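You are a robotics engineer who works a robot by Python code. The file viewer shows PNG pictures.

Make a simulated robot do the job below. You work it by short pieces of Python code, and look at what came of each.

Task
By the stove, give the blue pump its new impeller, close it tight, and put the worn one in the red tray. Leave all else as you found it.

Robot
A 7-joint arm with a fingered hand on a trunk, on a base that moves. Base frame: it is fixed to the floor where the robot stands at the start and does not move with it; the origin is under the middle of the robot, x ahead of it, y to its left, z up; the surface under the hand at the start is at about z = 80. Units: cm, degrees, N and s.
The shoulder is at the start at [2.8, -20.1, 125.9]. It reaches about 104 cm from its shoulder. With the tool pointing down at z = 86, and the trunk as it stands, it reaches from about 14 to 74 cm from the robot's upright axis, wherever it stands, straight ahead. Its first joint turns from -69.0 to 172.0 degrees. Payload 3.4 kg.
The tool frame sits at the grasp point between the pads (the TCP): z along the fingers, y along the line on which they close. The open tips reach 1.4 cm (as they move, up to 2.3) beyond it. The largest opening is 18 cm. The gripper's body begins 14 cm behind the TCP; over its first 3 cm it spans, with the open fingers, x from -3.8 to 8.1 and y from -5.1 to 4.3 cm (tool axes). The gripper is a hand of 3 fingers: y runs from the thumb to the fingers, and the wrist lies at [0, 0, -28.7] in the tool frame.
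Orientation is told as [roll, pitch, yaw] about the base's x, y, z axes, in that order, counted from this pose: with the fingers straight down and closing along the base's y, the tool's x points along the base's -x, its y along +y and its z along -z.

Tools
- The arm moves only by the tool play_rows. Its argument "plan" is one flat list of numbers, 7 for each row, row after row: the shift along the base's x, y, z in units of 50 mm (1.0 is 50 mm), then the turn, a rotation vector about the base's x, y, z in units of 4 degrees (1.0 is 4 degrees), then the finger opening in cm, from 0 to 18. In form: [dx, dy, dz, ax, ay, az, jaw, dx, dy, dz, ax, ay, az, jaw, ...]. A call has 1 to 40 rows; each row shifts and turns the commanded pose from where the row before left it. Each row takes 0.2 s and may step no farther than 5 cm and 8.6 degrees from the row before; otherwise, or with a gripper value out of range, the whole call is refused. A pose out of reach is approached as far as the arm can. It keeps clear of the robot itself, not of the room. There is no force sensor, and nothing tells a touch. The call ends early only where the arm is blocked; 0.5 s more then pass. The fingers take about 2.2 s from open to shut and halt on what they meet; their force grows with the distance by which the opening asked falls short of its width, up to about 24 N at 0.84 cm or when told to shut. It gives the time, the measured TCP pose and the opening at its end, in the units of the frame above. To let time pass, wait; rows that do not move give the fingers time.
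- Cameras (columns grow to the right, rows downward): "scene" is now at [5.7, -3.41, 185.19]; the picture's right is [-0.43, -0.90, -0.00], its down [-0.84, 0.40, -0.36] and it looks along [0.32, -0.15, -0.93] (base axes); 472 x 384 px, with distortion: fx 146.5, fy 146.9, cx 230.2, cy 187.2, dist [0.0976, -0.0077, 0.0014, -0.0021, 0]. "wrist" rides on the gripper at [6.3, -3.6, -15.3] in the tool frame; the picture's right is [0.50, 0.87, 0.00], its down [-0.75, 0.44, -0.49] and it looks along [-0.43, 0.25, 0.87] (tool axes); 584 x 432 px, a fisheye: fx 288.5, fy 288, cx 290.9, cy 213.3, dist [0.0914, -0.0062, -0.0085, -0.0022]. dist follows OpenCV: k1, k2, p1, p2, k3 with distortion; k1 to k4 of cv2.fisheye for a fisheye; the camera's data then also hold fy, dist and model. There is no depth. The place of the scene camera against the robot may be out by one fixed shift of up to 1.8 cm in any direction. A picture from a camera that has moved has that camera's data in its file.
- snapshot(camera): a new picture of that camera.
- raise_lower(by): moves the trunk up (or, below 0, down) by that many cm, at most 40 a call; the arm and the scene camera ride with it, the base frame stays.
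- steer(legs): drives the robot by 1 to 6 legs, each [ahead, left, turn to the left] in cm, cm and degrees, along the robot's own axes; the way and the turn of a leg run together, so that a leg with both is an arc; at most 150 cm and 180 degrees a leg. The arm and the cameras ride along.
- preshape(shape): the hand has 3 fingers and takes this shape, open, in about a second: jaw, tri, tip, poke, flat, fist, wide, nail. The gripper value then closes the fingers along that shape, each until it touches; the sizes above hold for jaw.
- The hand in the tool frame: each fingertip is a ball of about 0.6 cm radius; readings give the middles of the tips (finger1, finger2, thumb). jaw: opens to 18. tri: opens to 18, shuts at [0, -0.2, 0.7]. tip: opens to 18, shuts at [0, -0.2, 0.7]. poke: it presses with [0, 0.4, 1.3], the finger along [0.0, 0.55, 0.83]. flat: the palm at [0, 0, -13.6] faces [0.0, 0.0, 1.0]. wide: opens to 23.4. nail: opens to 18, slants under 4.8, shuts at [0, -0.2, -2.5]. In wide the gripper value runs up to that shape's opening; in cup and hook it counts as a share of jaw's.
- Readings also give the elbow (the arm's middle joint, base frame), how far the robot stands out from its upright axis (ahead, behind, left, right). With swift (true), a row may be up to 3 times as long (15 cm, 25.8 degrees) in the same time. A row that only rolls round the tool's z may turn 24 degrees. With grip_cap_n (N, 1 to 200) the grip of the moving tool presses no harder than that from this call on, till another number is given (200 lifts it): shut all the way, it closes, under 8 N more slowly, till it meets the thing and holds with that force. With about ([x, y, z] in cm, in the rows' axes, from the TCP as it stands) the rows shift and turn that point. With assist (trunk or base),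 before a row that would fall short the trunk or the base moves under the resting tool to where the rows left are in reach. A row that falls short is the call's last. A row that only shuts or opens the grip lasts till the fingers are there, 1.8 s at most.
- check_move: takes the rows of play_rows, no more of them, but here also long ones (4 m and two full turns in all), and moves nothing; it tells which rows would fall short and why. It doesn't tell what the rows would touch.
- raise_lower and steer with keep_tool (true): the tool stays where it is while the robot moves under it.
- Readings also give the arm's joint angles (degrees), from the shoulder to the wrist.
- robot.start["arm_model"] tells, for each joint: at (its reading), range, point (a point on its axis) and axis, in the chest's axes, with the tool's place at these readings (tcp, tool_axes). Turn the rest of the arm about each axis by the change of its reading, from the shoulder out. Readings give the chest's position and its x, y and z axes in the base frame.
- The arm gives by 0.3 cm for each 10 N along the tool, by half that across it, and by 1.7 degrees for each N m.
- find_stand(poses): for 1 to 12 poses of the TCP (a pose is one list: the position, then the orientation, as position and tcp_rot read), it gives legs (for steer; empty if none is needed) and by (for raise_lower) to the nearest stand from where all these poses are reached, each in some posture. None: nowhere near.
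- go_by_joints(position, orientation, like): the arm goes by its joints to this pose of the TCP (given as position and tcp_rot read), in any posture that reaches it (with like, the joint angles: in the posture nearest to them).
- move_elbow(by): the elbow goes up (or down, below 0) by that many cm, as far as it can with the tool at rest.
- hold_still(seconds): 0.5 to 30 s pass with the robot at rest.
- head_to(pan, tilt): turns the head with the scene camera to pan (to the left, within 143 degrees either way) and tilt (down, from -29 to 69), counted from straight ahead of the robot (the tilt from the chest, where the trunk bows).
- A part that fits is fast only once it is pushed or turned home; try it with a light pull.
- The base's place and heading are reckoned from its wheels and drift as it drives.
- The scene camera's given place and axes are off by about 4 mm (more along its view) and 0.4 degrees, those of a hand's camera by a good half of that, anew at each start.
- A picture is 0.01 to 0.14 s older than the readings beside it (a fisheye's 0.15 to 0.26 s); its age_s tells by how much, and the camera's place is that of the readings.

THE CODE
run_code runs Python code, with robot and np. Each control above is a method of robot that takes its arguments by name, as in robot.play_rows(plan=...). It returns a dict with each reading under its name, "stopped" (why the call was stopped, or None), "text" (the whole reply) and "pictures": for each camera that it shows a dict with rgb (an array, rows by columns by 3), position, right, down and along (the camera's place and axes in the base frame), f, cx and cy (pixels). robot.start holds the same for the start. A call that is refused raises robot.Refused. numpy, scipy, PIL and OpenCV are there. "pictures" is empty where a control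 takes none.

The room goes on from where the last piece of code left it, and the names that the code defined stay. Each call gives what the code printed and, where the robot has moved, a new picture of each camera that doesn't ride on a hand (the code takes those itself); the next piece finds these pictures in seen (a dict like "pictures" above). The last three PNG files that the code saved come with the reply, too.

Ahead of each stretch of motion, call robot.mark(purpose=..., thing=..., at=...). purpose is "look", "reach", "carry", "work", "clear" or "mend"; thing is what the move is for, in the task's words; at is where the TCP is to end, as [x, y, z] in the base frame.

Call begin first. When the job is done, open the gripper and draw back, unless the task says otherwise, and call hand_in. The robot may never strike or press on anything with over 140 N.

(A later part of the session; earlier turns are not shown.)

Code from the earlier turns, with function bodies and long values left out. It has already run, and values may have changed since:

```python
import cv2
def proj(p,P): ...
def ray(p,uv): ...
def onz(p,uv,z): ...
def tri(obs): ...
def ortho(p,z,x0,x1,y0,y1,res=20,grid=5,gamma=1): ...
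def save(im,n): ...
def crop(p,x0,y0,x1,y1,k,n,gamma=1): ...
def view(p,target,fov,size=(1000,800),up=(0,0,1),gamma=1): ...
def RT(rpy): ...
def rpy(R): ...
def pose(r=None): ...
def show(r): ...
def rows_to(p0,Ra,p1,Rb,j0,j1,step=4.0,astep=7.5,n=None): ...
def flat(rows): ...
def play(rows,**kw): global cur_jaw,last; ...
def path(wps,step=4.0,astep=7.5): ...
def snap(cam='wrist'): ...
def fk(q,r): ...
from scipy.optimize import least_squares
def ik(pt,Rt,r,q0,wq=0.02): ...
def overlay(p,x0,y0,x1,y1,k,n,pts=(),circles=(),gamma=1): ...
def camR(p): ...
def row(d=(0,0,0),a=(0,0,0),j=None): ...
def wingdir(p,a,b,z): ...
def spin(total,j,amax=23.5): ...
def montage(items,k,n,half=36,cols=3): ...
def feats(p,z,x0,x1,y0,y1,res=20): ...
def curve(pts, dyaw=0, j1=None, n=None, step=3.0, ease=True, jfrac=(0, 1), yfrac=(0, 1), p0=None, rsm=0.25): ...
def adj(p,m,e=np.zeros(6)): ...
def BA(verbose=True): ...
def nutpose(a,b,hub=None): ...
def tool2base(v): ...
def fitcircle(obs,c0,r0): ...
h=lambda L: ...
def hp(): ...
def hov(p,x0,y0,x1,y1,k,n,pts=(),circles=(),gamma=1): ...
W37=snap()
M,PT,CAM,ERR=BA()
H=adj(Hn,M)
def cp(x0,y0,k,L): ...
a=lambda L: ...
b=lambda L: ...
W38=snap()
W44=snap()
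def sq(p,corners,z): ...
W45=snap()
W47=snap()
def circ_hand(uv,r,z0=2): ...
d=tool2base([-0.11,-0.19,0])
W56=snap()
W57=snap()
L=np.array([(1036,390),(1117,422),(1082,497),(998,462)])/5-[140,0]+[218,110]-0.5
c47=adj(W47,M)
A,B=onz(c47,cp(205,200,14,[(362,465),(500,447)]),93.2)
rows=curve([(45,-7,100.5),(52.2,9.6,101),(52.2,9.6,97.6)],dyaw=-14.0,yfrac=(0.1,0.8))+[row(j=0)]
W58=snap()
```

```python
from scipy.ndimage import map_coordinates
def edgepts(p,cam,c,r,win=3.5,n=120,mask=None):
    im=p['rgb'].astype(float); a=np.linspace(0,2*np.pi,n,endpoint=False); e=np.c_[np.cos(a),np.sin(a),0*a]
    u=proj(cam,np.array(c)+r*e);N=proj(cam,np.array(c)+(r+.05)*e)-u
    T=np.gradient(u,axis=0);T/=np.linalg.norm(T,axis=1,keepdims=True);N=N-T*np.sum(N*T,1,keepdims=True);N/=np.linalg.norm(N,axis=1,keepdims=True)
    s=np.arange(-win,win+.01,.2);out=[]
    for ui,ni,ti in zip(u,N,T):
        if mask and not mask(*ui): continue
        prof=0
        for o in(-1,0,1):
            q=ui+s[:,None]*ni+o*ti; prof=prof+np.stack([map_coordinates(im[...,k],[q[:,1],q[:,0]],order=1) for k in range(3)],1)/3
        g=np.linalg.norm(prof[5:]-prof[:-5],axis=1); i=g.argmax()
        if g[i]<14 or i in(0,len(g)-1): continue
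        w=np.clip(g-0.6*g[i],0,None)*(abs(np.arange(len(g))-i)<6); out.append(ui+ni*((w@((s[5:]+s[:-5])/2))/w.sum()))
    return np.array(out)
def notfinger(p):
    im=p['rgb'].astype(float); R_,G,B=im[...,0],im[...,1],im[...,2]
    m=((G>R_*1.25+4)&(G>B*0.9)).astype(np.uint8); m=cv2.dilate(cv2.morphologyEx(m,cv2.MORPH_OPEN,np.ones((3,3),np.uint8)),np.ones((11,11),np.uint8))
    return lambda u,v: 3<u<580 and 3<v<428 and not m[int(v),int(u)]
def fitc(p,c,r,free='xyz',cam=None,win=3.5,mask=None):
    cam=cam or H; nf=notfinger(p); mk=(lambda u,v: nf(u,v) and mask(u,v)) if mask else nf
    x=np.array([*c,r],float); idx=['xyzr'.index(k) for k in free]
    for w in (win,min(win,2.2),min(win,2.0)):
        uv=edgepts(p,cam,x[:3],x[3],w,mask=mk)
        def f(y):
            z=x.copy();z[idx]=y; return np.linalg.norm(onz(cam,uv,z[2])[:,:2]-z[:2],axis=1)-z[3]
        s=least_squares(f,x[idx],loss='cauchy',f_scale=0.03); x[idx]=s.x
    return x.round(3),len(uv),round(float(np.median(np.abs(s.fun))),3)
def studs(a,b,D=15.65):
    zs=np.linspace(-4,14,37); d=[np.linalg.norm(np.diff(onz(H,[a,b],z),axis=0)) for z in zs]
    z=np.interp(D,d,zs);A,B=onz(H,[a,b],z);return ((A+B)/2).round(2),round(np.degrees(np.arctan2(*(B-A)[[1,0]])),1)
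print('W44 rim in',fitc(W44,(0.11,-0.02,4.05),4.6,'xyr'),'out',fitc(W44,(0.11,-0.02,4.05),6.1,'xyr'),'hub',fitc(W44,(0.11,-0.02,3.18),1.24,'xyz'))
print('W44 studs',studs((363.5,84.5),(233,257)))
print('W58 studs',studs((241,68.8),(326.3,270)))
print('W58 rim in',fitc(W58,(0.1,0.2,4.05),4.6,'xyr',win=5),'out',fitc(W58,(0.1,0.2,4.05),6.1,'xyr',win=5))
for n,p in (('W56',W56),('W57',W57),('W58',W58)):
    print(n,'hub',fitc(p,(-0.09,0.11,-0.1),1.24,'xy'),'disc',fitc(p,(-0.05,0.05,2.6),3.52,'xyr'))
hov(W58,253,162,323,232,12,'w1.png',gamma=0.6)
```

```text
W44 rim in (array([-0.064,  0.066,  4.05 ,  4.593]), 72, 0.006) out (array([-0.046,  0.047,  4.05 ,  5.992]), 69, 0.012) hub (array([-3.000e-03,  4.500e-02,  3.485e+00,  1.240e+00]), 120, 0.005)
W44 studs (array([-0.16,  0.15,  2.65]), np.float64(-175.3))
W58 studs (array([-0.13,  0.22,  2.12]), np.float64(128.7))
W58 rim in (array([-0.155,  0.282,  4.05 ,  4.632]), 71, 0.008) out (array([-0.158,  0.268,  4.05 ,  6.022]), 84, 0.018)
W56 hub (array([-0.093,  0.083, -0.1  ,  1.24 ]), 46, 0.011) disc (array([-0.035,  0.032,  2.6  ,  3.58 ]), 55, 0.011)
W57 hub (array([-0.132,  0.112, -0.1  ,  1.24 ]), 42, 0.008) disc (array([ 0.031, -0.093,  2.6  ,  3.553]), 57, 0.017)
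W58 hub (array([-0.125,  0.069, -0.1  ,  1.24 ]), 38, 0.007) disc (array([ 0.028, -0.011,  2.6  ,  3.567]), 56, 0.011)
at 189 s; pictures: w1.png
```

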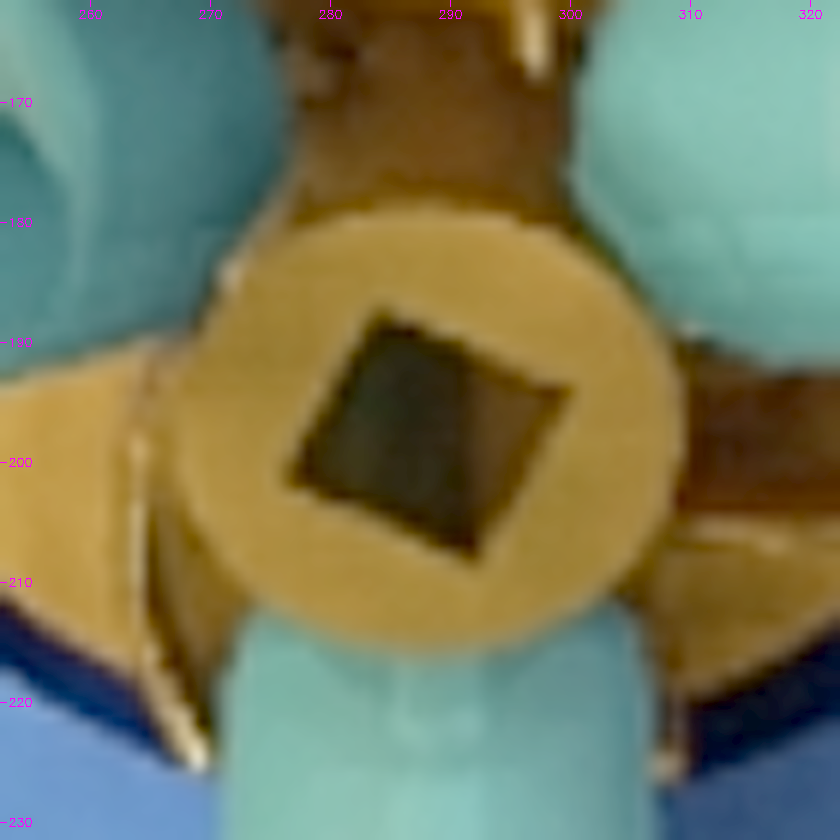

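```python
def pumpaxis(p,c0):
    a=fitc(p,c0,4.56,'xyz',win=4); b=fitc(p,c0,5.95,'xyz',win=4); return a,b
d=tool2base([-0.01,0.19,0]);d[2]=0
play([row(d+[0,0,-0.6],j=0),row((0,0,-0.35),j=0),row(j=0)])
W59=snap(); print(pumpaxis(W59,(-0.05,0.05,2.85)))
print('hub',fitc(W59,(-0.09,0.11,-0.1),1.24,'xy'),'disc',fitc(W59,(-0.05,0.05,2.78),3.6,'xyr'))
hov(W59,180,40,400,290,4,'w1.png')
```

```text
t 189.4 pos [52.25, 9.56, 96.67] rot [0.0, 0.0, 45.7] w 1.85 stop None
 q [76.0, 31.7, -83.9, 84.7, -102.1, 87.5, 97.0] elbow [33.18, -20.35, 127.98] tips [[1.32, 0.81, 0.68], [-1.48, 0.83, 0.69], [0.04, -1.39, 0.67]]
((array([-0.048,  0.104,  3.022,  4.56 ]), 72, 0.006), (array([-0.063,  0.103,  3.077,  5.95 ]), 84, 0.015))
hub (array([-0.123,  0.068, -0.1  ,  1.24 ]), 39, 0.008) disc (array([-0.067,  0.008,  2.78 ,  3.616]), 55, 0.015)
at 189 s; pictures: scene, w1.png
```

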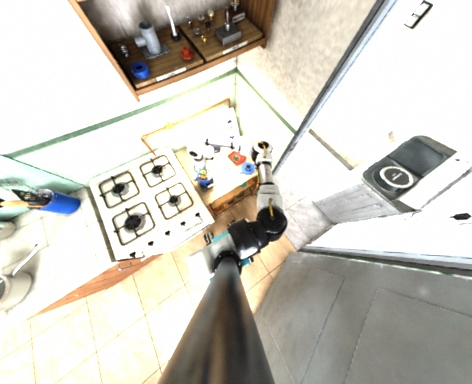

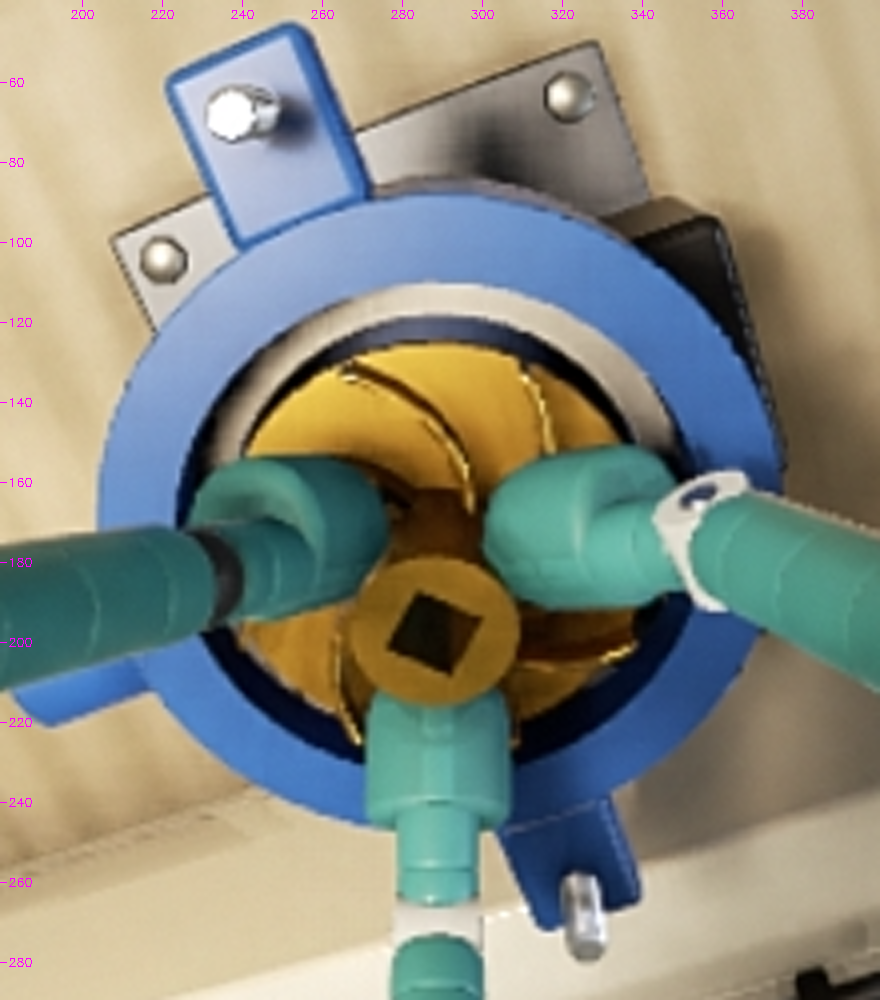

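```python
d=tool2base([0.0,0.06,0]);d[2]=0
robot.mark(purpose='work',thing='new impeller',at=[52.25,9.6,93.9])
play([row(d+[0,0,-0.3],j=0)]+[row((0,0,-0.3),j=0)]*4+[row(j=0)])
W60=snap(); print(pumpaxis(W60,(-0.05,0.05,1.55)))
print('hub',fitc(W60,(-0.09,0.11,-0.1),1.24,'xy'),'disc',fitc(W60,(-0.05,0.05,2.78),3.6,'xyr'))
hov(W60,180,40,400,290,4,'w1.png')
```

```text
t 190.8 pos [52.13, 9.67, 95.0] rot [0.0, 0.0, 45.7] w 1.89 stop None
 q [74.8, 31.3, -84.4, 84.1, -103.0, 86.3, 97.0] elbow [33.04, -19.87, 127.26] tips [[1.28, 0.63, 0.69], [-1.42, 0.92, 0.68], [0.04, -1.39, 0.67]]
((array([ 0.012, -0.036,  1.567,  4.56 ]), 80, 0.007), (array([-0.012, -0.029,  1.638,  5.95 ]), 88, 0.02))
hub (array([-0.096,  0.068, -0.1  ,  1.24 ]), 38, 0.006) disc (array([-0.075,  0.021,  2.78 ,  3.666]), 58, 0.012)
at 191 s; pictures: scene, w1.png
```

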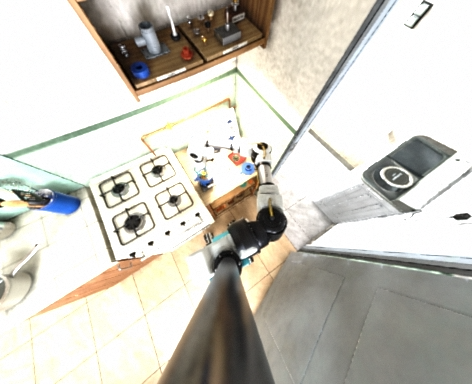

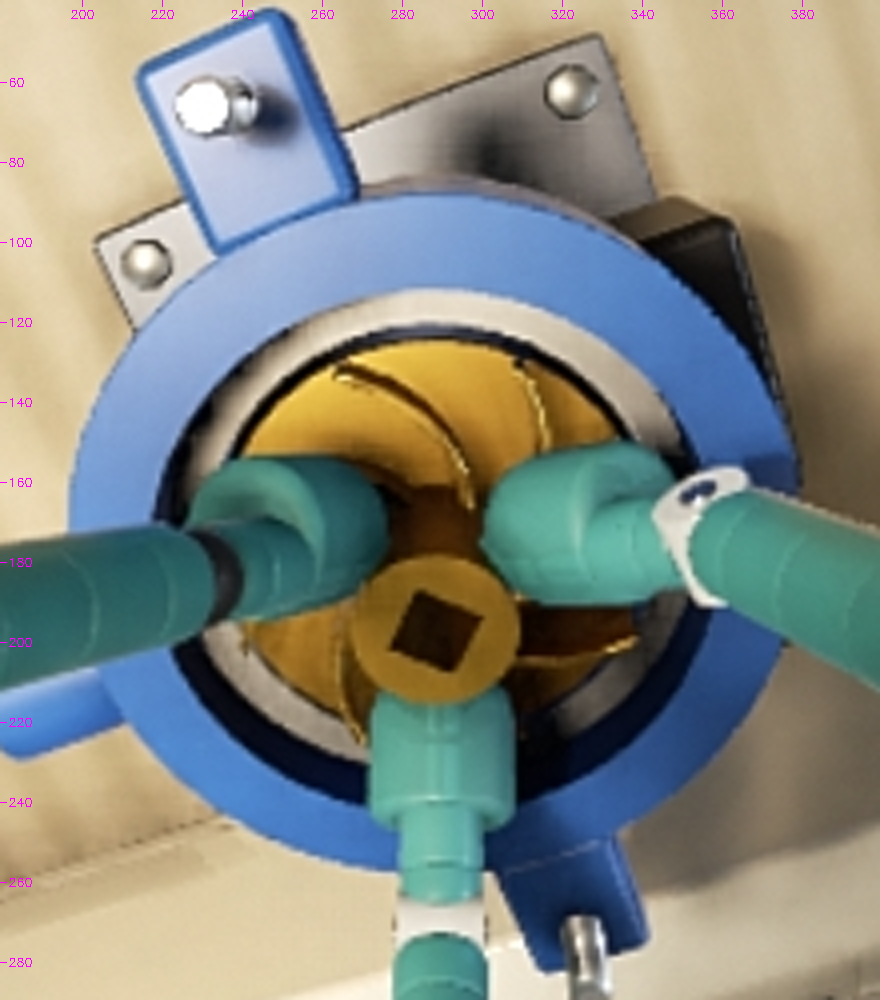

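```python
play([row((0,0,-0.35),j=0)]*3+[row((0,0,-0.3),j=0),row((0,0,-0.3),j=0),row(j=0),row(j=0)])
W61=snap(); print(pumpaxis(W61,(-0.0,0.0,0.35)))
print('hub',fitc(W61,(-0.09,0.11,-0.1),1.24,'xy'))
print('ref worn',pumpaxis(W45,(0,0,0.4)),fitc(W45,(-0.09,-0.05,-0.1),1.24,'xyz'))
montage([(W45,(288,180)),(W61,(288,180))],4,'w1.png',half=90,cols=2)
```

```text
t 192.2 pos [52.1, 9.68, 94.15] rot [0.0, -0.1, 45.7] w 1.95 stop None
 q [73.9, 31.1, -84.7, 83.4, -103.8, 85.3, 96.6] elbow [32.77, -19.83, 126.36] tips [[1.28, 0.63, 0.69], [-1.42, 0.92, 0.68], [0.01, -1.59, 0.76]]
((array([-2.00e-03, -3.10e-02,  2.05e-01,  4.56e+00]), 87, 0.005), (array([-0.027, -0.024,  0.282,  5.95 ]), 92, 0.018))
hub (array([-0.078,  0.032, -0.1  ,  1.24 ]), 39, 0.007)
ref worn ((array([-0.146, -0.089,  0.451,  4.56 ]), 83, 0.008), (array([-0.203, -0.066,  0.545,  5.95 ]), 85, 0.015)) (array([-0.084, -0.064, -0.027,  1.24 ]), 37, 0.004)
at 192 s; pictures: scene, w1.png
```

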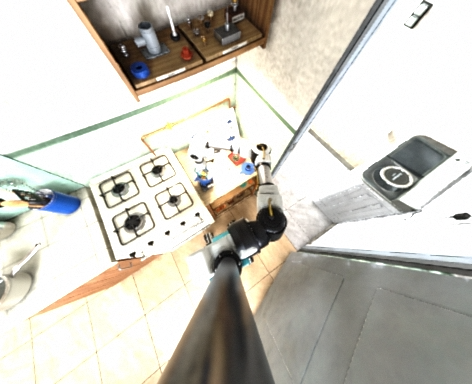

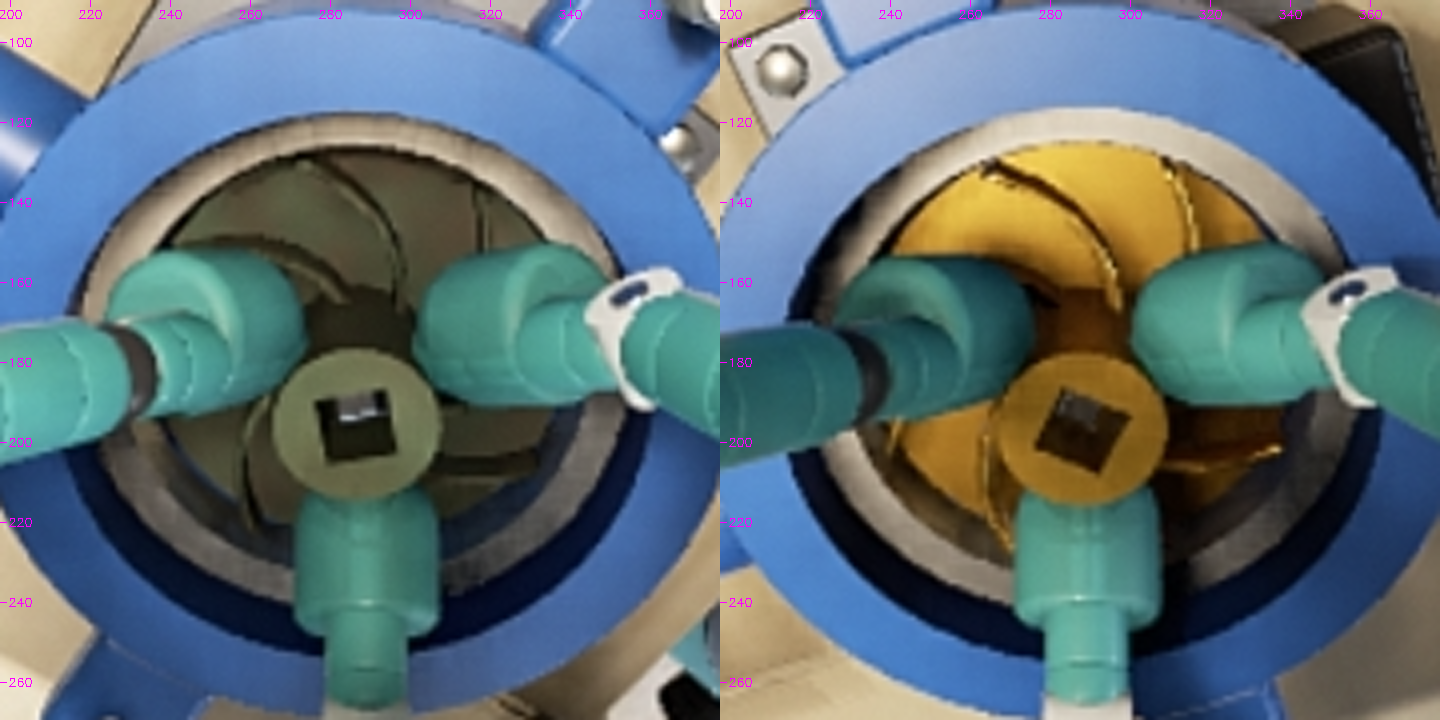

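```python
play([row((0,0,-0.3),j=0),row((0,0,-0.3),j=0),row(j=0),row(j=0)])
W62=snap(); print(pumpaxis(W62,(-0.0,0.0,0.2)));print('hub',fitc(W62,(-0.09,0.05,-0.1),1.24,'xyz'))
play([row((0,0,0.5),j=0),row((0,0,0.4),j=0),row((0,0,0.3),j=0),row(j=0),row(j=0)])
W63=snap(); print(pumpaxis(W63,(-0.0,0.0,0.4)));print('hub',fitc(W63,(-0.09,0.05,-0.1),1.24,'xyz'))
montage([(W62,(288,190)),(W63,(288,190))],8,'w1.png',half=45,cols=2)
```

```text
t 193.3 pos [52.22, 9.64, 93.77] rot [0.0, -0.2, 45.7] w 2.2 stop None
 q [73.6, 30.9, -84.7, 82.9, -103.9, 84.9, 96.3] elbow [32.96, -19.84, 126.58] tips [[1.28, 0.63, 0.69], [-1.31, 0.85, 0.61], [-0.01, -1.58, 0.58]]
((array([ 0.058, -0.064, -0.028,  4.56 ]), 89, 0.006), (array([ 0.031, -0.052,  0.052,  5.95 ]), 88, 0.019))
hub (array([ 0.036, -0.043, -0.472,  1.24 ]), 41, 0.006)
t 194.6 pos [52.03, 9.56, 93.96] rot [0.0, -0.1, 45.8] w 2.19 stop None
 q [73.9, 31.1, -84.6, 83.6, -103.7, 85.5, 96.8] elbow [32.84, -19.95, 126.76] tips [[1.28, 0.63, 0.69], [-1.36, 0.75, 0.65], [0.03, -1.59, 0.63]]
((array([ 0.   , -0.046,  0.19 ,  4.56 ]), 86, 0.005), (array([-0.029, -0.038,  0.27 ,  5.95 ]), 92, 0.018))
hub (array([-0.04 ,  0.015, -0.27 ,  1.24 ]), 39, 0.006)
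at 195 s; pictures: scene, w1.png
```

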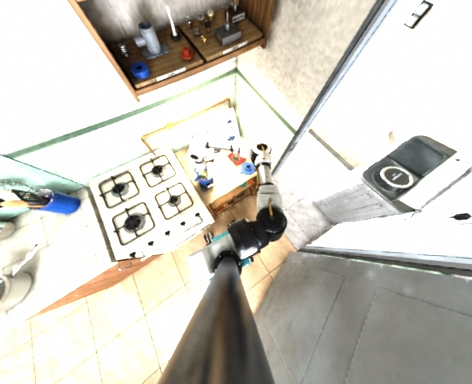

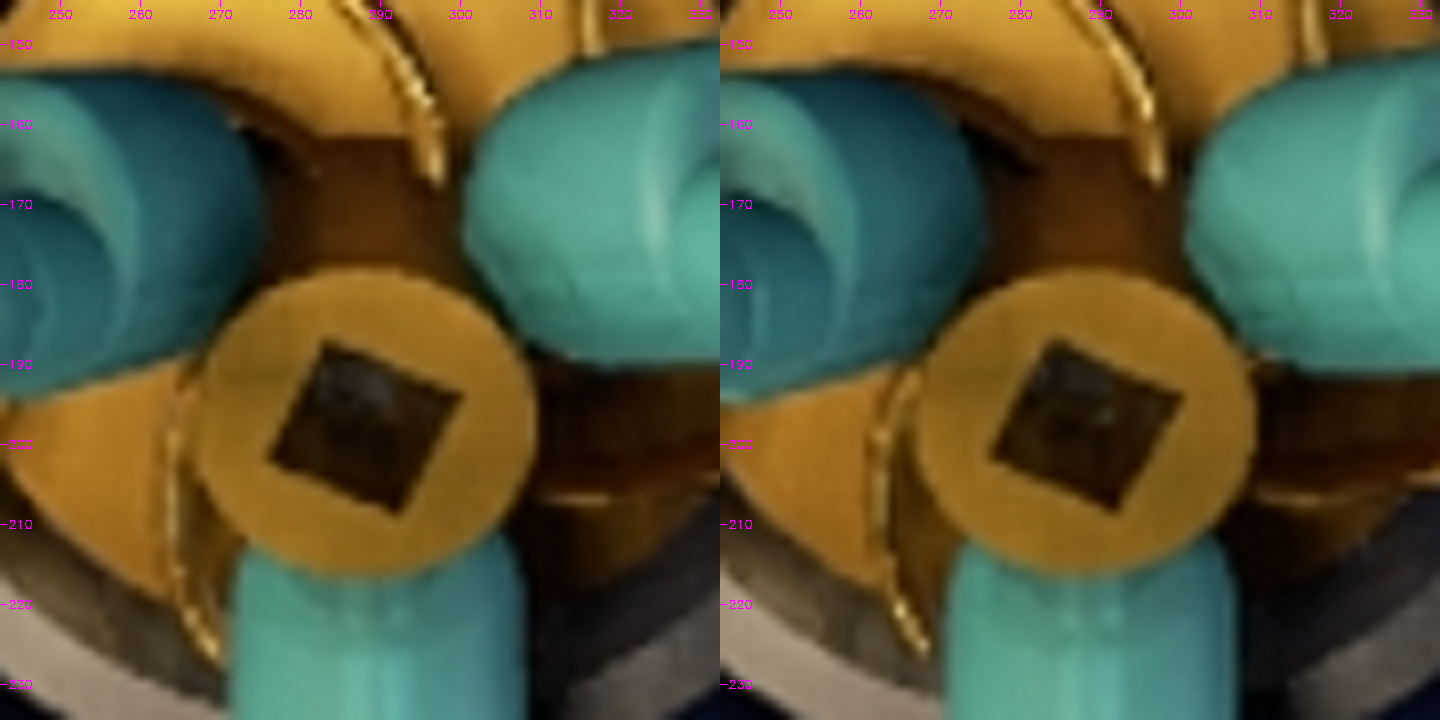

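```python
play([row((0,0,0.3),j=0),row(j=0),row(j=0),row(j=0)])
W64=snap(); print(pumpaxis(W64,(-0.0,0.0,0.4)));print('hub',fitc(W64,(-0.09,0.05,-0.2),1.24,'xyz'))
montage([(W63,(288,190)),(W64,(288,190))],8,'w1.png',half=45,cols=2)
```

```text
t 195.5 pos [52.04, 9.71, 94.32] rot [0.0, -0.1, 45.8] w 2.19 stop None
 q [74.1, 31.3, -84.5, 83.9, -103.6, 85.7, 96.9] elbow [32.98, -20.05, 126.88] tips [[1.28, 0.63, 0.69], [-1.46, 0.88, 0.64], [0.03, -1.59, 0.63]]
((array([-0.017, -0.066,  0.542,  4.56 ]), 84, 0.006), (array([-0.05 , -0.054,  0.63 ,  5.95 ]), 86, 0.018))
hub (array([-0.047, -0.008, -0.289,  1.24 ]), 38, 0.007)
at 196 s; pictures: scene, w1.png
```

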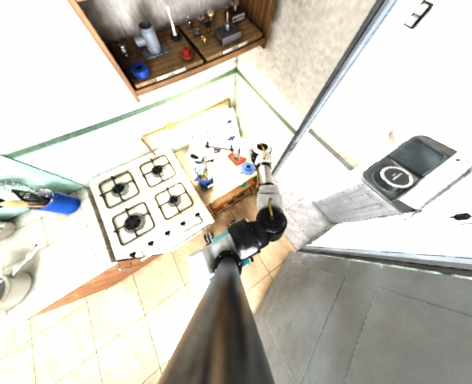

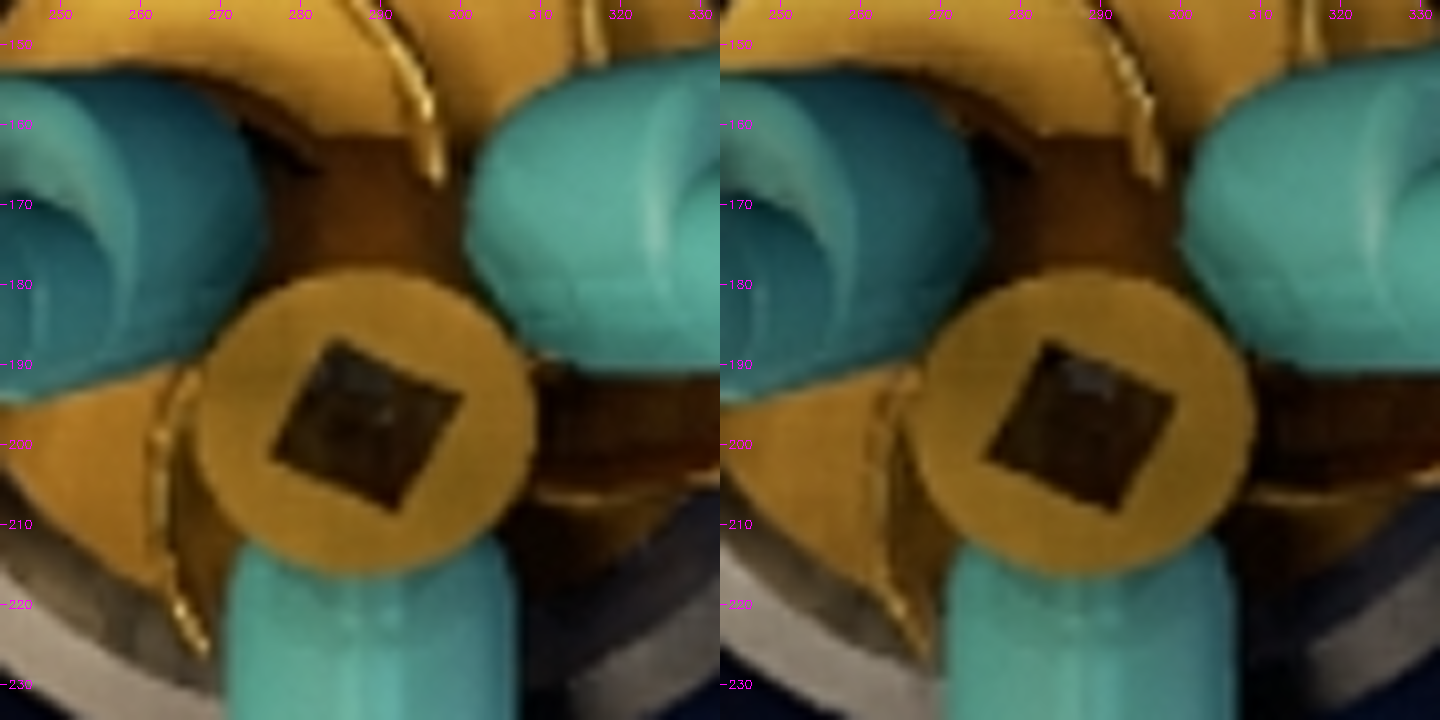

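```python
play([row((0,0,0.7),j=0),row((0,0,0.9),j=0),row((0,0,0.6),j=0),row(j=0),row(j=0)])
W65=snap(); a,b=pumpaxis(W65,(-0.0,0.0,2.8)); print(a,b); print('hub',fitc(W65,(-0.09,0.05,-0.28),1.24,'xy'),'disc',fitc(W65,(-0.05,0.05,2.6),3.6,'xyr'))
```

```text
t 196.8 pos [52.08, 9.82, 96.41] rot [0.0, -0.1, 45.8] w 2.19 stop None
 q [75.6, 31.5, -83.7, 85.0, -102.5, 87.5, 97.4] elbow [33.02, -20.31, 127.79] tips [[1.28, 0.63, 0.69], [-1.46, 0.88, 0.64], [-0.01, -1.65, 0.55]]
(array([-0.013, -0.212,  2.644,  4.56 ]), 78, 0.006) (array([-0.044, -0.21 ,  2.717,  5.95 ]), 82, 0.015)
hub (array([-0.094,  0.023, -0.28 ,  1.24 ]), 39, 0.01) disc (array([-0.004, -0.033,  2.6  ,  3.609]), 53, 0.018)
at 197 s; pictures: scene
```

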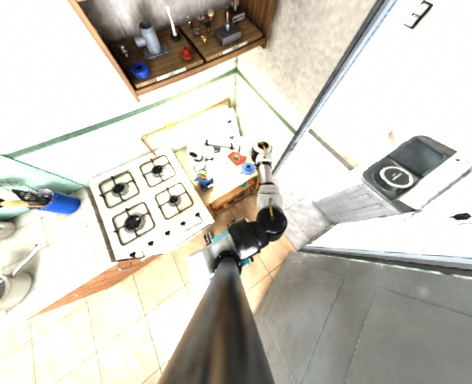

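```python
d=tool2base([0.0,-0.1,0]);d[2]=0
play([row(d+[0,0,-0.25],j=0)]+[row((0,0,-0.35),j=0)]*3+[row((0,0,-0.5),j=0)]*2+[row((0,0,-0.4),j=0),row(j=0)])
W66=snap(); a,b=pumpaxis(W66,(-0.0,0.0,0.4)); print(a,b)
if a[0][2]<0.7:
    play([row((0,0,-0.45),j=0)]*2+[row(j=0),row(j=0)])
    W67=snap(); print(pumpaxis(W67,(0,0,0.1)),fitc(W67,(0,0,-0.4),1.24,'xyz'))
    robot.mark(purpose='clear',thing='new impeller',at=[52.2,9.7,98])
    play([row((0,0,0.4),j=0),row((0,0,0.3),j=2.6),row(j=4.0),row((0,0,1.2),j=4.0),row((0,0,2.4),j=4.2),row(j=4.2)])
    W68=snap(); print(pumpaxis(W68,(0,0,3.6)),fitc(W68,(0,0,3.1),1.24,'xyz'))
    montage([(W44,(288,170)),(W68,(288,170))],4,'w1.png',half=90,cols=2)
```

```text
t 198.5 pos [51.99, 9.65, 93.89] rot [0.1, -0.1, 45.8] w 2.19 stop None
 q [73.7, 31.1, -84.5, 83.3, -103.9, 85.4, 96.5] elbow [32.76, -19.78, 126.49] tips [[1.28, 0.63, 0.69], [-1.46, 0.88, 0.64], [-0.01, -1.65, 0.55]]
(array([0.012, 0.006, 0.389, 4.56 ]), 84, 0.006) (array([-0.016,  0.01 ,  0.461,  5.95 ]), 91, 0.018)
t 199.4 pos [52.19, 9.48, 93.72] rot [0.0, -0.3, 45.7] w 2.28 stop None
 q [73.4, 31.1, -84.4, 83.0, -104.1, 85.0, 96.2] elbow [32.76, -20.03, 126.17] tips [[1.25, 0.75, 0.64], [-1.44, 0.81, 0.6], [-0.01, -1.65, 0.55]]
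((array([ 0.012,  0.02 , -0.082,  4.56 ]), 85, 0.007), (array([-0.023,  0.037,  0.011,  5.95 ]), 87, 0.02)) (array([-0.015, -0.003, -0.502,  1.24 ]), 39, 0.005)
t 201.9 pos [52.14, 9.63, 97.41] rot [-0.1, 0.1, 45.8] w 4.26 stop None
 q [76.1, 31.8, -83.1, 85.1, -102.1, 88.4, 97.1] elbow [32.89, -20.2, 128.18] tips [[2.41, 1.37, 0.72], [-2.39, 1.41, 0.67], [0.02, -2.79, 0.71]]
((array([-0.079,  0.136,  3.538,  4.56 ]), 70, 0.007), (array([-0.107,  0.156,  3.62 ,  5.95 ]), 77, 0.015)) (array([-0.114,  0.126,  3.193,  1.24 ]), 99, 0.009)
at 202 s; pictures: scene, w1.png
```

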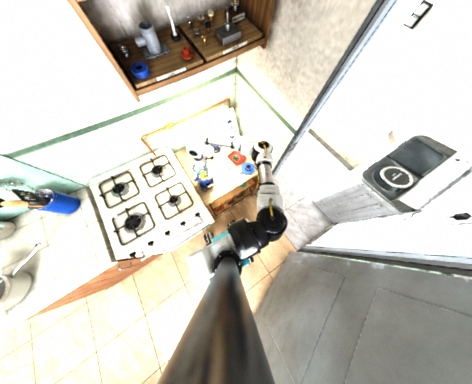

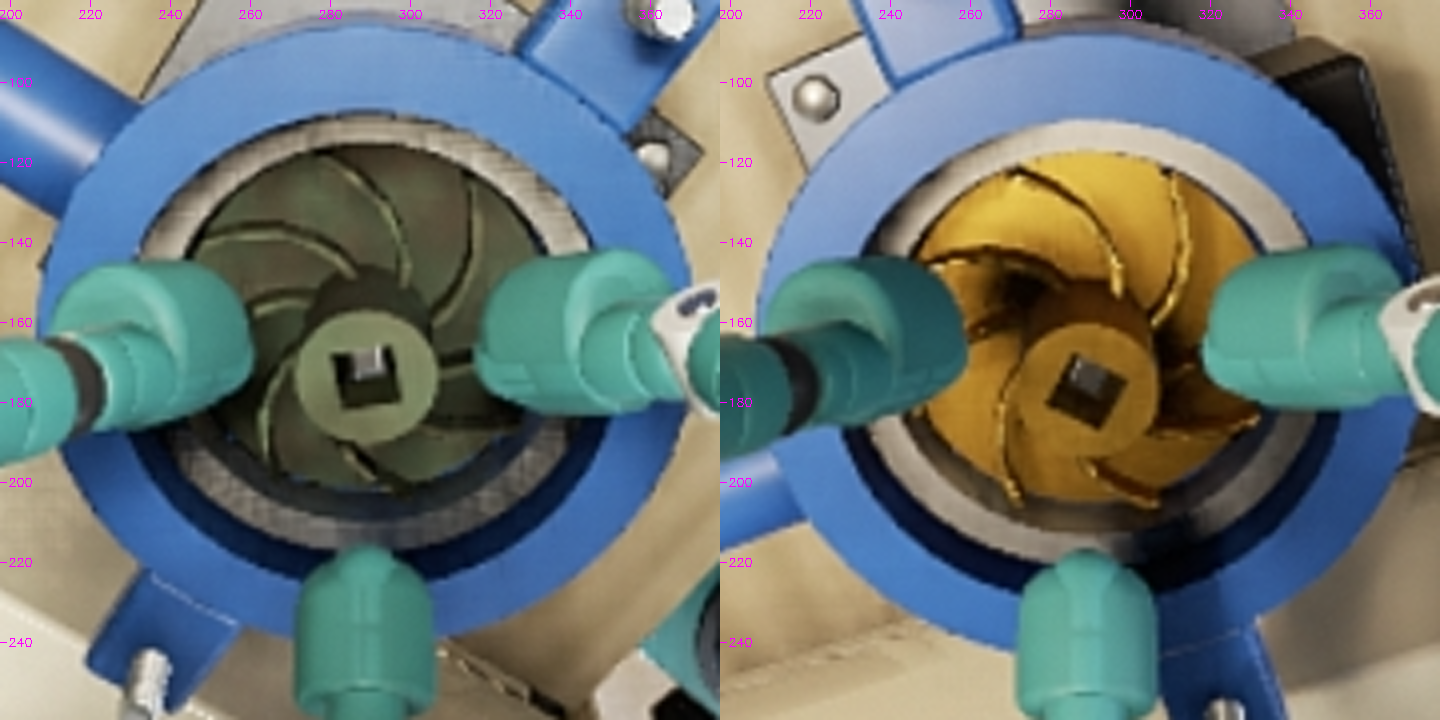

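```python
print('seated disc ref',pumpaxis(W38,(0,0,0.9)),fitc(W38,(0,0,-0.2),1.86,'xyz'),fitc(W38,(0,0,-0.2),1.43,'xyz'))
robot.mark(purpose='reach',thing='white disc of the blue pump',at=[53.45,-11.85,82])
play(curve([(52.3,8,100),(53,-5,99.5),(53.45,-11.85,92),(53.45,-11.85,85.2)],dyaw=102-45.8,j1=5.4,yfrac=(0,0.8))+[row(j=5.4)])
W69=snap(); print(fitc(W69,(0,0,3.1),1.86,'xyz',win=5),fitc(W69,(0,0,3.1),1.43,'xyz',win=4)); hov(W69,200,90,380,270,5,'w1.png',circles=[((0,0,3.1),1.86)])
```

```text
seated disc ref ((array([-0.007, -0.052,  0.889,  4.56 ]), 76, 0.008), (array([-0.055, -0.031,  0.979,  5.95 ]), 80, 0.01)) (array([ 0.007, -0.024, -0.233,  1.86 ]), 101, 0.02) (array([-0.039, -0.01 , -0.188,  1.43 ]), 120, 0.004)
t 204.9 pos [53.47, -11.77, 85.11] rot [0.1, -0.1, 101.7] w 5.29 stop None
 q [67.8, 49.5, -88.0, 75.8, -100.9, 72.0, 16.1] elbow [24.95, -30.31, 125.75] tips [[2.83, 1.6, 0.72], [-2.82, 1.56, 0.76], [0.05, -3.28, 0.74]]
(array([ 0.043, -0.03 ,  2.731,  1.86 ]), 99, 0.023) (array([-0.033,  0.042,  2.96 ,  1.43 ]), 120, 0.006)
at 205 s; pictures: scene, w1.png
```

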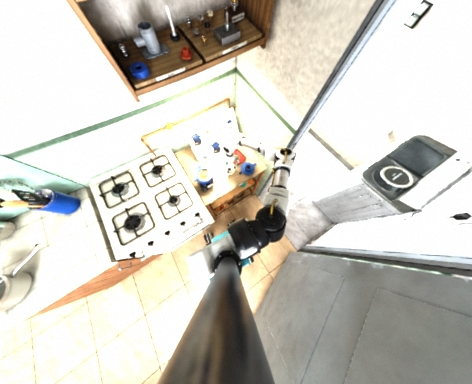

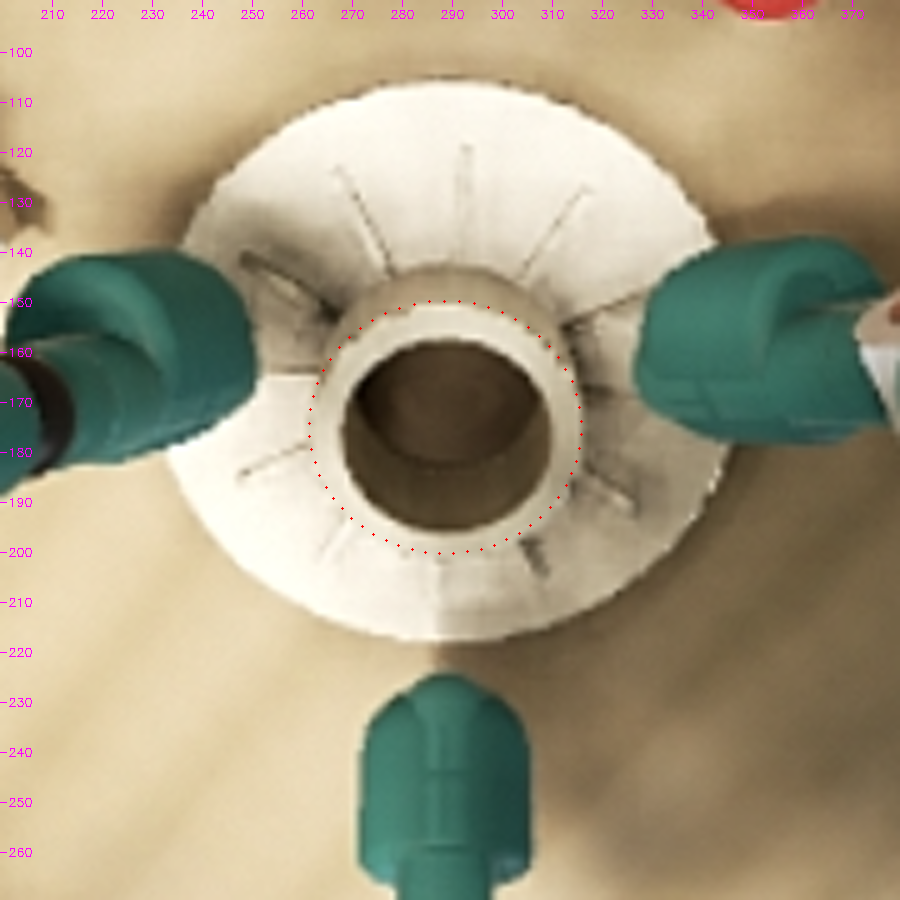

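```python
play([row((0,0,-1.4),j=5.2),row((0,0,-1.1),j=5.0),row((0,0,-0.5),j=4.8),row(j=0)],grip_cap_n=10)
W70=snap(); print(fitc(W70,(0,0,-0.15),1.43,'xyz'),fitc(W70,(0,0,1.9),4.33,'xyr'))
robot.mark(purpose='carry',thing='white disc of the blue pump',at=[52.2,9.65,94.6])
p=pose()[0]
play([row((0,0,0.6),j=0)]+curve([(p[0],p[1],91),(53,-5,100),(52.2,9.65,100.5),(52.2,9.65,97.6)],p0=p+[0,0,0.6])+[row(j=0)])
W71=snap(); print(fitc(W71,(0,0,-0.15),1.43,'xyz'),fitc(W71,(0,0,1.9),4.33,'xyr'),pumpaxis(W71,(0,0,4.0)))
montage([(W70,(288,175)),(W71,(288,175))],3,'w1.png',half=120,cols=2)
```

```text
t 207.2 pos [53.45, -11.87, 82.21] rot [0.1, 0.0, 101.7] w 3.56 stop None
 q [65.5, 48.0, -88.3, 72.7, -101.6, 69.3, 15.1] elbow [25.25, -29.33, 124.26] tips [[1.92, 1.11, 0.63], [-2.01, 1.31, 0.7], [-0.1, -2.23, 0.69]]
(array([ 0.007,  0.021, -0.229,  1.43 ]), 120, 0.006) (array([ 0.049, -0.012,  1.9  ,  4.445]), 74, 0.01)
t 210.7 pos [52.27, 9.67, 97.65] rot [0.1, 0.0, 101.7] w 3.48 stop None
 q [77.6, 31.6, -85.5, 84.7, -100.7, 87.0, 41.3] elbow [33.3, -20.31, 128.86] tips [[1.87, 1.16, 0.72], [-1.85, 1.23, 0.61], [-0.1, -2.23, 0.69]]
(array([-0.011,  0.071, -0.171,  1.43 ]), 120, 0.008) (array([ 0.049, -0.026,  1.9  ,  4.48 ]), 73, 0.011) ((array([-0.136,  0.025,  4.556,  4.56 ]), 38, 0.01), (array([-0.092, -0.006,  4.035,  5.95 ]), 72, 0.02))
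at 211 s; pictures: scene, w1.png
```

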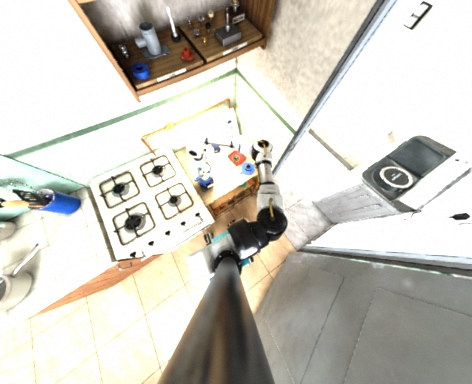

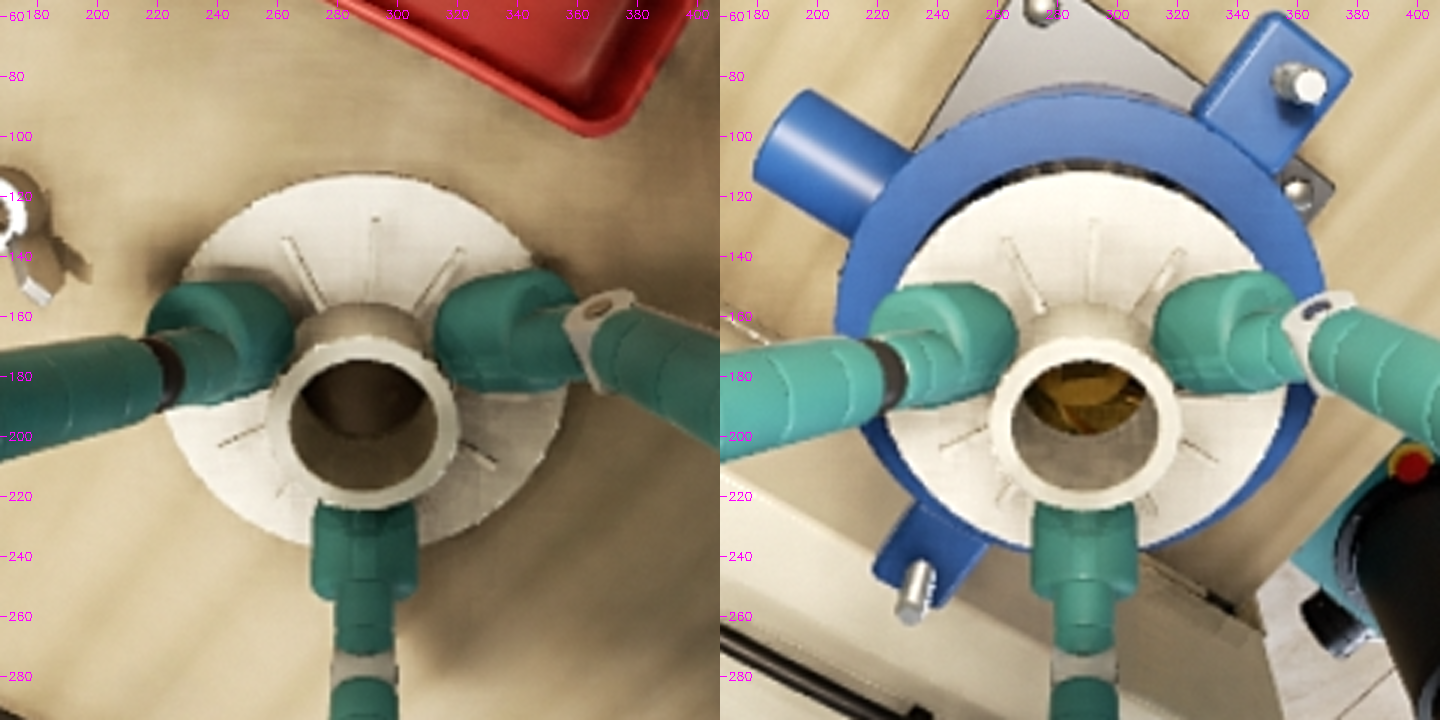

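```python
d=tool2base([-0.06,-0.01,0]);d[2]=0
play([row(d+[0,0,-0.7],j=0),row((0,0,-0.55),j=0),row(j=0),row(j=0)])
W72=snap(); print(fitc(W72,(0,0,-0.15),1.43,'xyz'),fitc(W72,(0,0,2.05),4.48,'xyr',win=2),fitc(W72,(0,0,2.8),5.95,'xyz'))
hov(W72,180,70,400,270,5,'w1.png')
```

```text
t 211.9 pos [52.26, 9.66, 96.24] rot [0.1, -0.1, 101.7] w 3.39 stop None
 q [76.6, 31.5, -85.8, 84.2, -101.4, 85.9, 41.1] elbow [33.06, -19.91, 128.67] tips [[1.88, 1.23, 0.69], [-1.99, 1.24, 0.69], [0.07, -2.25, 0.77]]
(array([ 0.004,  0.058, -0.193,  1.43 ]), 120, 0.005) (array([0.007, 0.071, 2.05 , 4.52 ]), 75, 0.009) (array([ 4.600e-02, -2.000e-03,  2.541e+00,  5.950e+00]), 82, 0.02)
at 212 s; pictures: scene, w1.png
```

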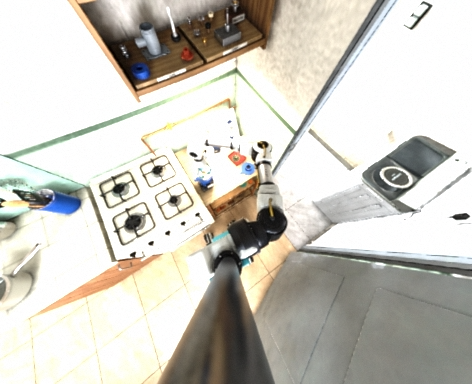

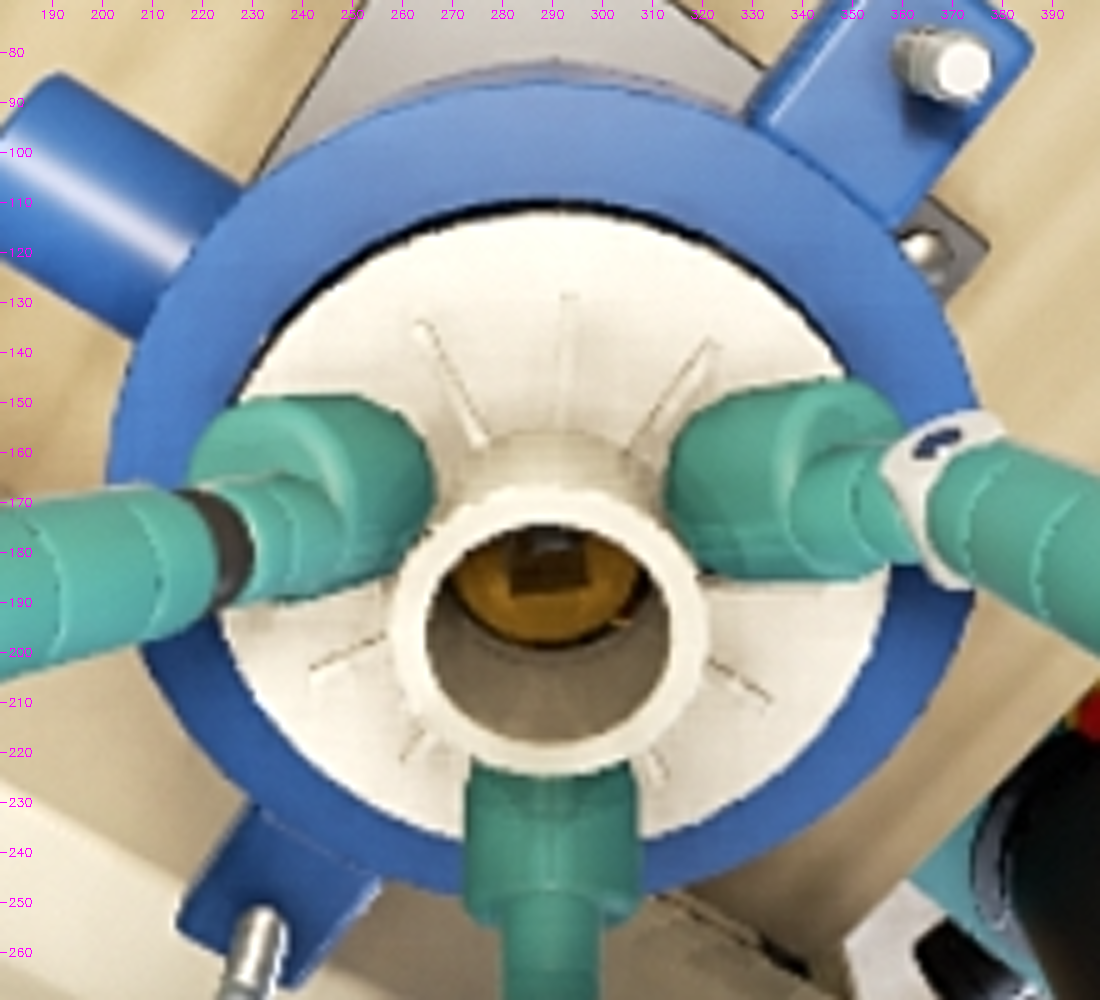

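```python
d=tool2base([0.05,-0.05,0]);d[2]=0
robot.mark(purpose='work',thing='white disc of the blue pump',at=[52.25,9.65,94.5])
play([row(d+[0,0,-0.2],j=0)]+[row((0,0,-0.3),j=0)]*3+[row(j=0),row(j=0)])
W73=snap(); print(fitc(W73,(0,0,-0.15),1.43,'xyz'),pumpaxis(W73,(0,0,1.4)))
hov(W73,180,70,400,270,5,'w1.png')
```

```text
t 213.1 pos [52.32, 9.75, 95.07] rot [0.1, 0.0, 101.7] w 3.39 stop None
 q [75.7, 31.2, -86.2, 83.4, -102.1, 85.0, 40.8] elbow [33.24, -19.85, 127.84] tips [[1.88, 1.23, 0.69], [-1.99, 1.24, 0.69], [0.07, -2.25, 0.77]]
(array([ 0.007,  0.057, -0.201,  1.43 ]), 120, 0.004) ((array([-0.036,  0.143,  1.403,  4.56 ]), 75, 0.011), (array([-0.008,  0.126,  1.397,  5.95 ]), 83, 0.019))
at 213 s; pictures: scene, w1.png
```

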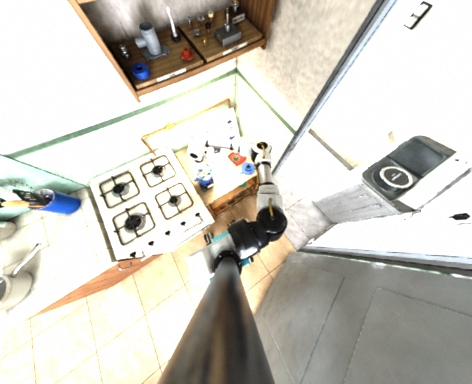

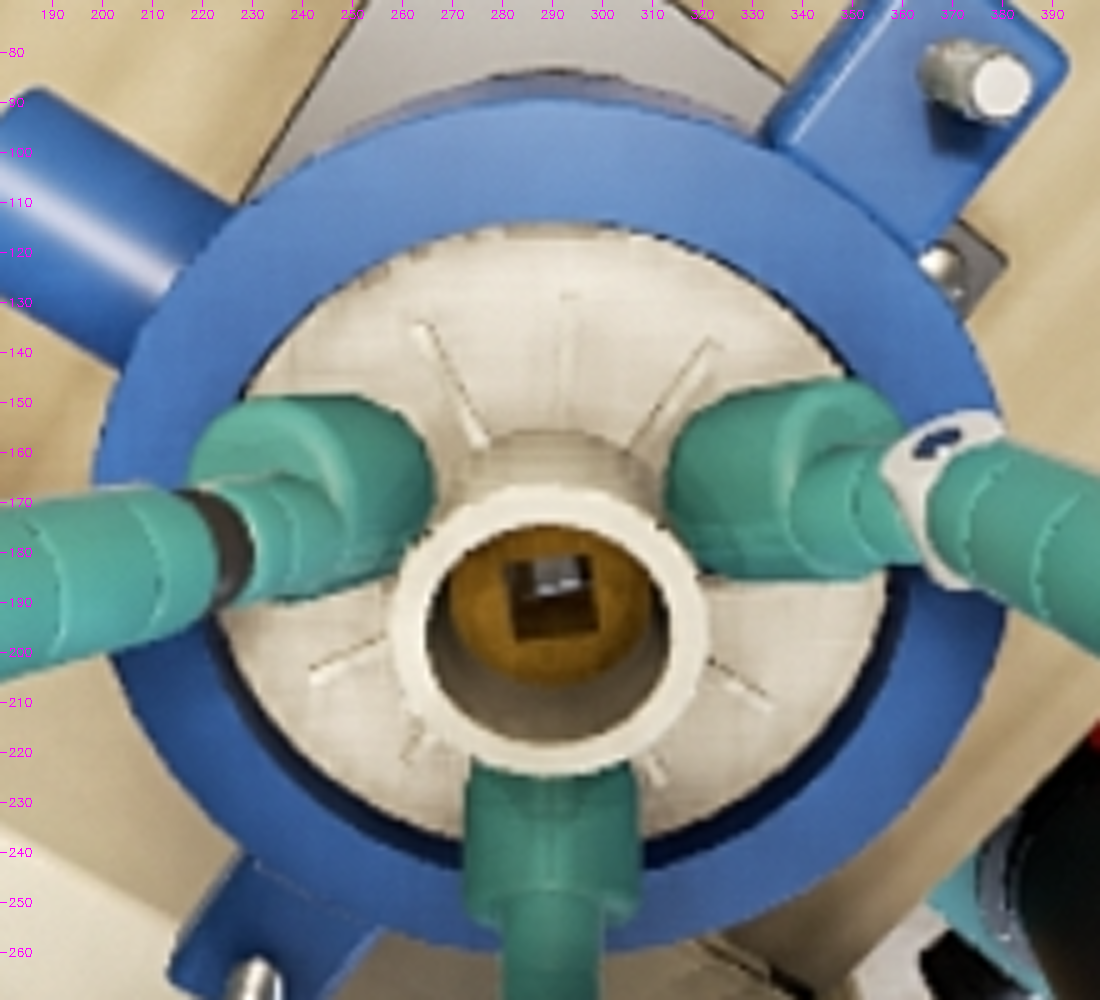

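```python
play([row((0,0,-0.3),j=0)]*3+[row(j=0),row(j=0)])
W74=snap(); print(fitc(W74,(0,0,-0.15),1.43,'xyz'),pumpaxis(W74,(0,0,0.9)))
robot.mark(purpose='clear',thing='white disc of the blue pump',at=[52.25,9.7,98.9])
play([row((0,0,0.35),j=4.0),row(j=5.2),row((0,0,1.5),j=5.6),row((0,0,2.8),j=6.0),row(j=6.0)])
W75=snap(); print(fitc(W75,(0,0,4.1),1.43,'xyz'),pumpaxis(W75,(0,0,5.2)));print('ref',fitc(W37,(0.1,-0.1,4.1),1.43,'xyz'),pumpaxis(W37,(0.1,-0.1,5.2)))
montage([(W37,(288,165)),(W75,(288,165))],4,'w1.png',half=90,cols=2)
```

```text
t 214.3 pos [52.25, 9.81, 94.65] rot [0.0, 0.0, 101.6] w 3.45 stop None
 q [75.3, 30.8, -86.3, 82.8, -102.4, 84.5, 40.6] elbow [33.17, -19.89, 127.62] tips [[1.93, 1.01, 0.7], [-1.93, 1.22, 0.71], [0.0, -2.12, 0.55]]
(array([ 0.025,  0.092, -0.308,  1.43 ]), 120, 0.005) ((array([0.102, 0.194, 0.787, 4.56 ]), 71, 0.004), (array([0.053, 0.223, 0.873, 5.95 ]), 87, 0.013))
t 216.3 pos [52.44, 9.71, 98.92] rot [0.1, -0.1, 101.7] w 6.05 stop None
 q [78.5, 31.6, -84.7, 84.8, -100.0, 88.3, 41.3] elbow [33.19, -20.3, 129.39] tips [[3.08, 1.78, 0.7], [-3.12, 1.78, 0.7], [-0.02, -3.58, 0.65]]
(array([-0.055,  0.13 ,  3.994,  1.43 ]), 120, 0.008) ((array([0.053, 0.227, 4.982, 4.56 ]), 78, 0.008), (array([-0.   ,  0.252,  5.088,  5.95 ]), 76, 0.013))
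ref (array([ 0.12 , -0.148,  4.142,  1.43 ]), 120, 0.006) ((array([ 0.057, -0.136,  5.342,  4.56 ]), 76, 0.017), (array([ 0.133, -0.198,  5.209,  5.95 ]), 80, 0.013))
at 216 s; pictures: scene, w1.png
```

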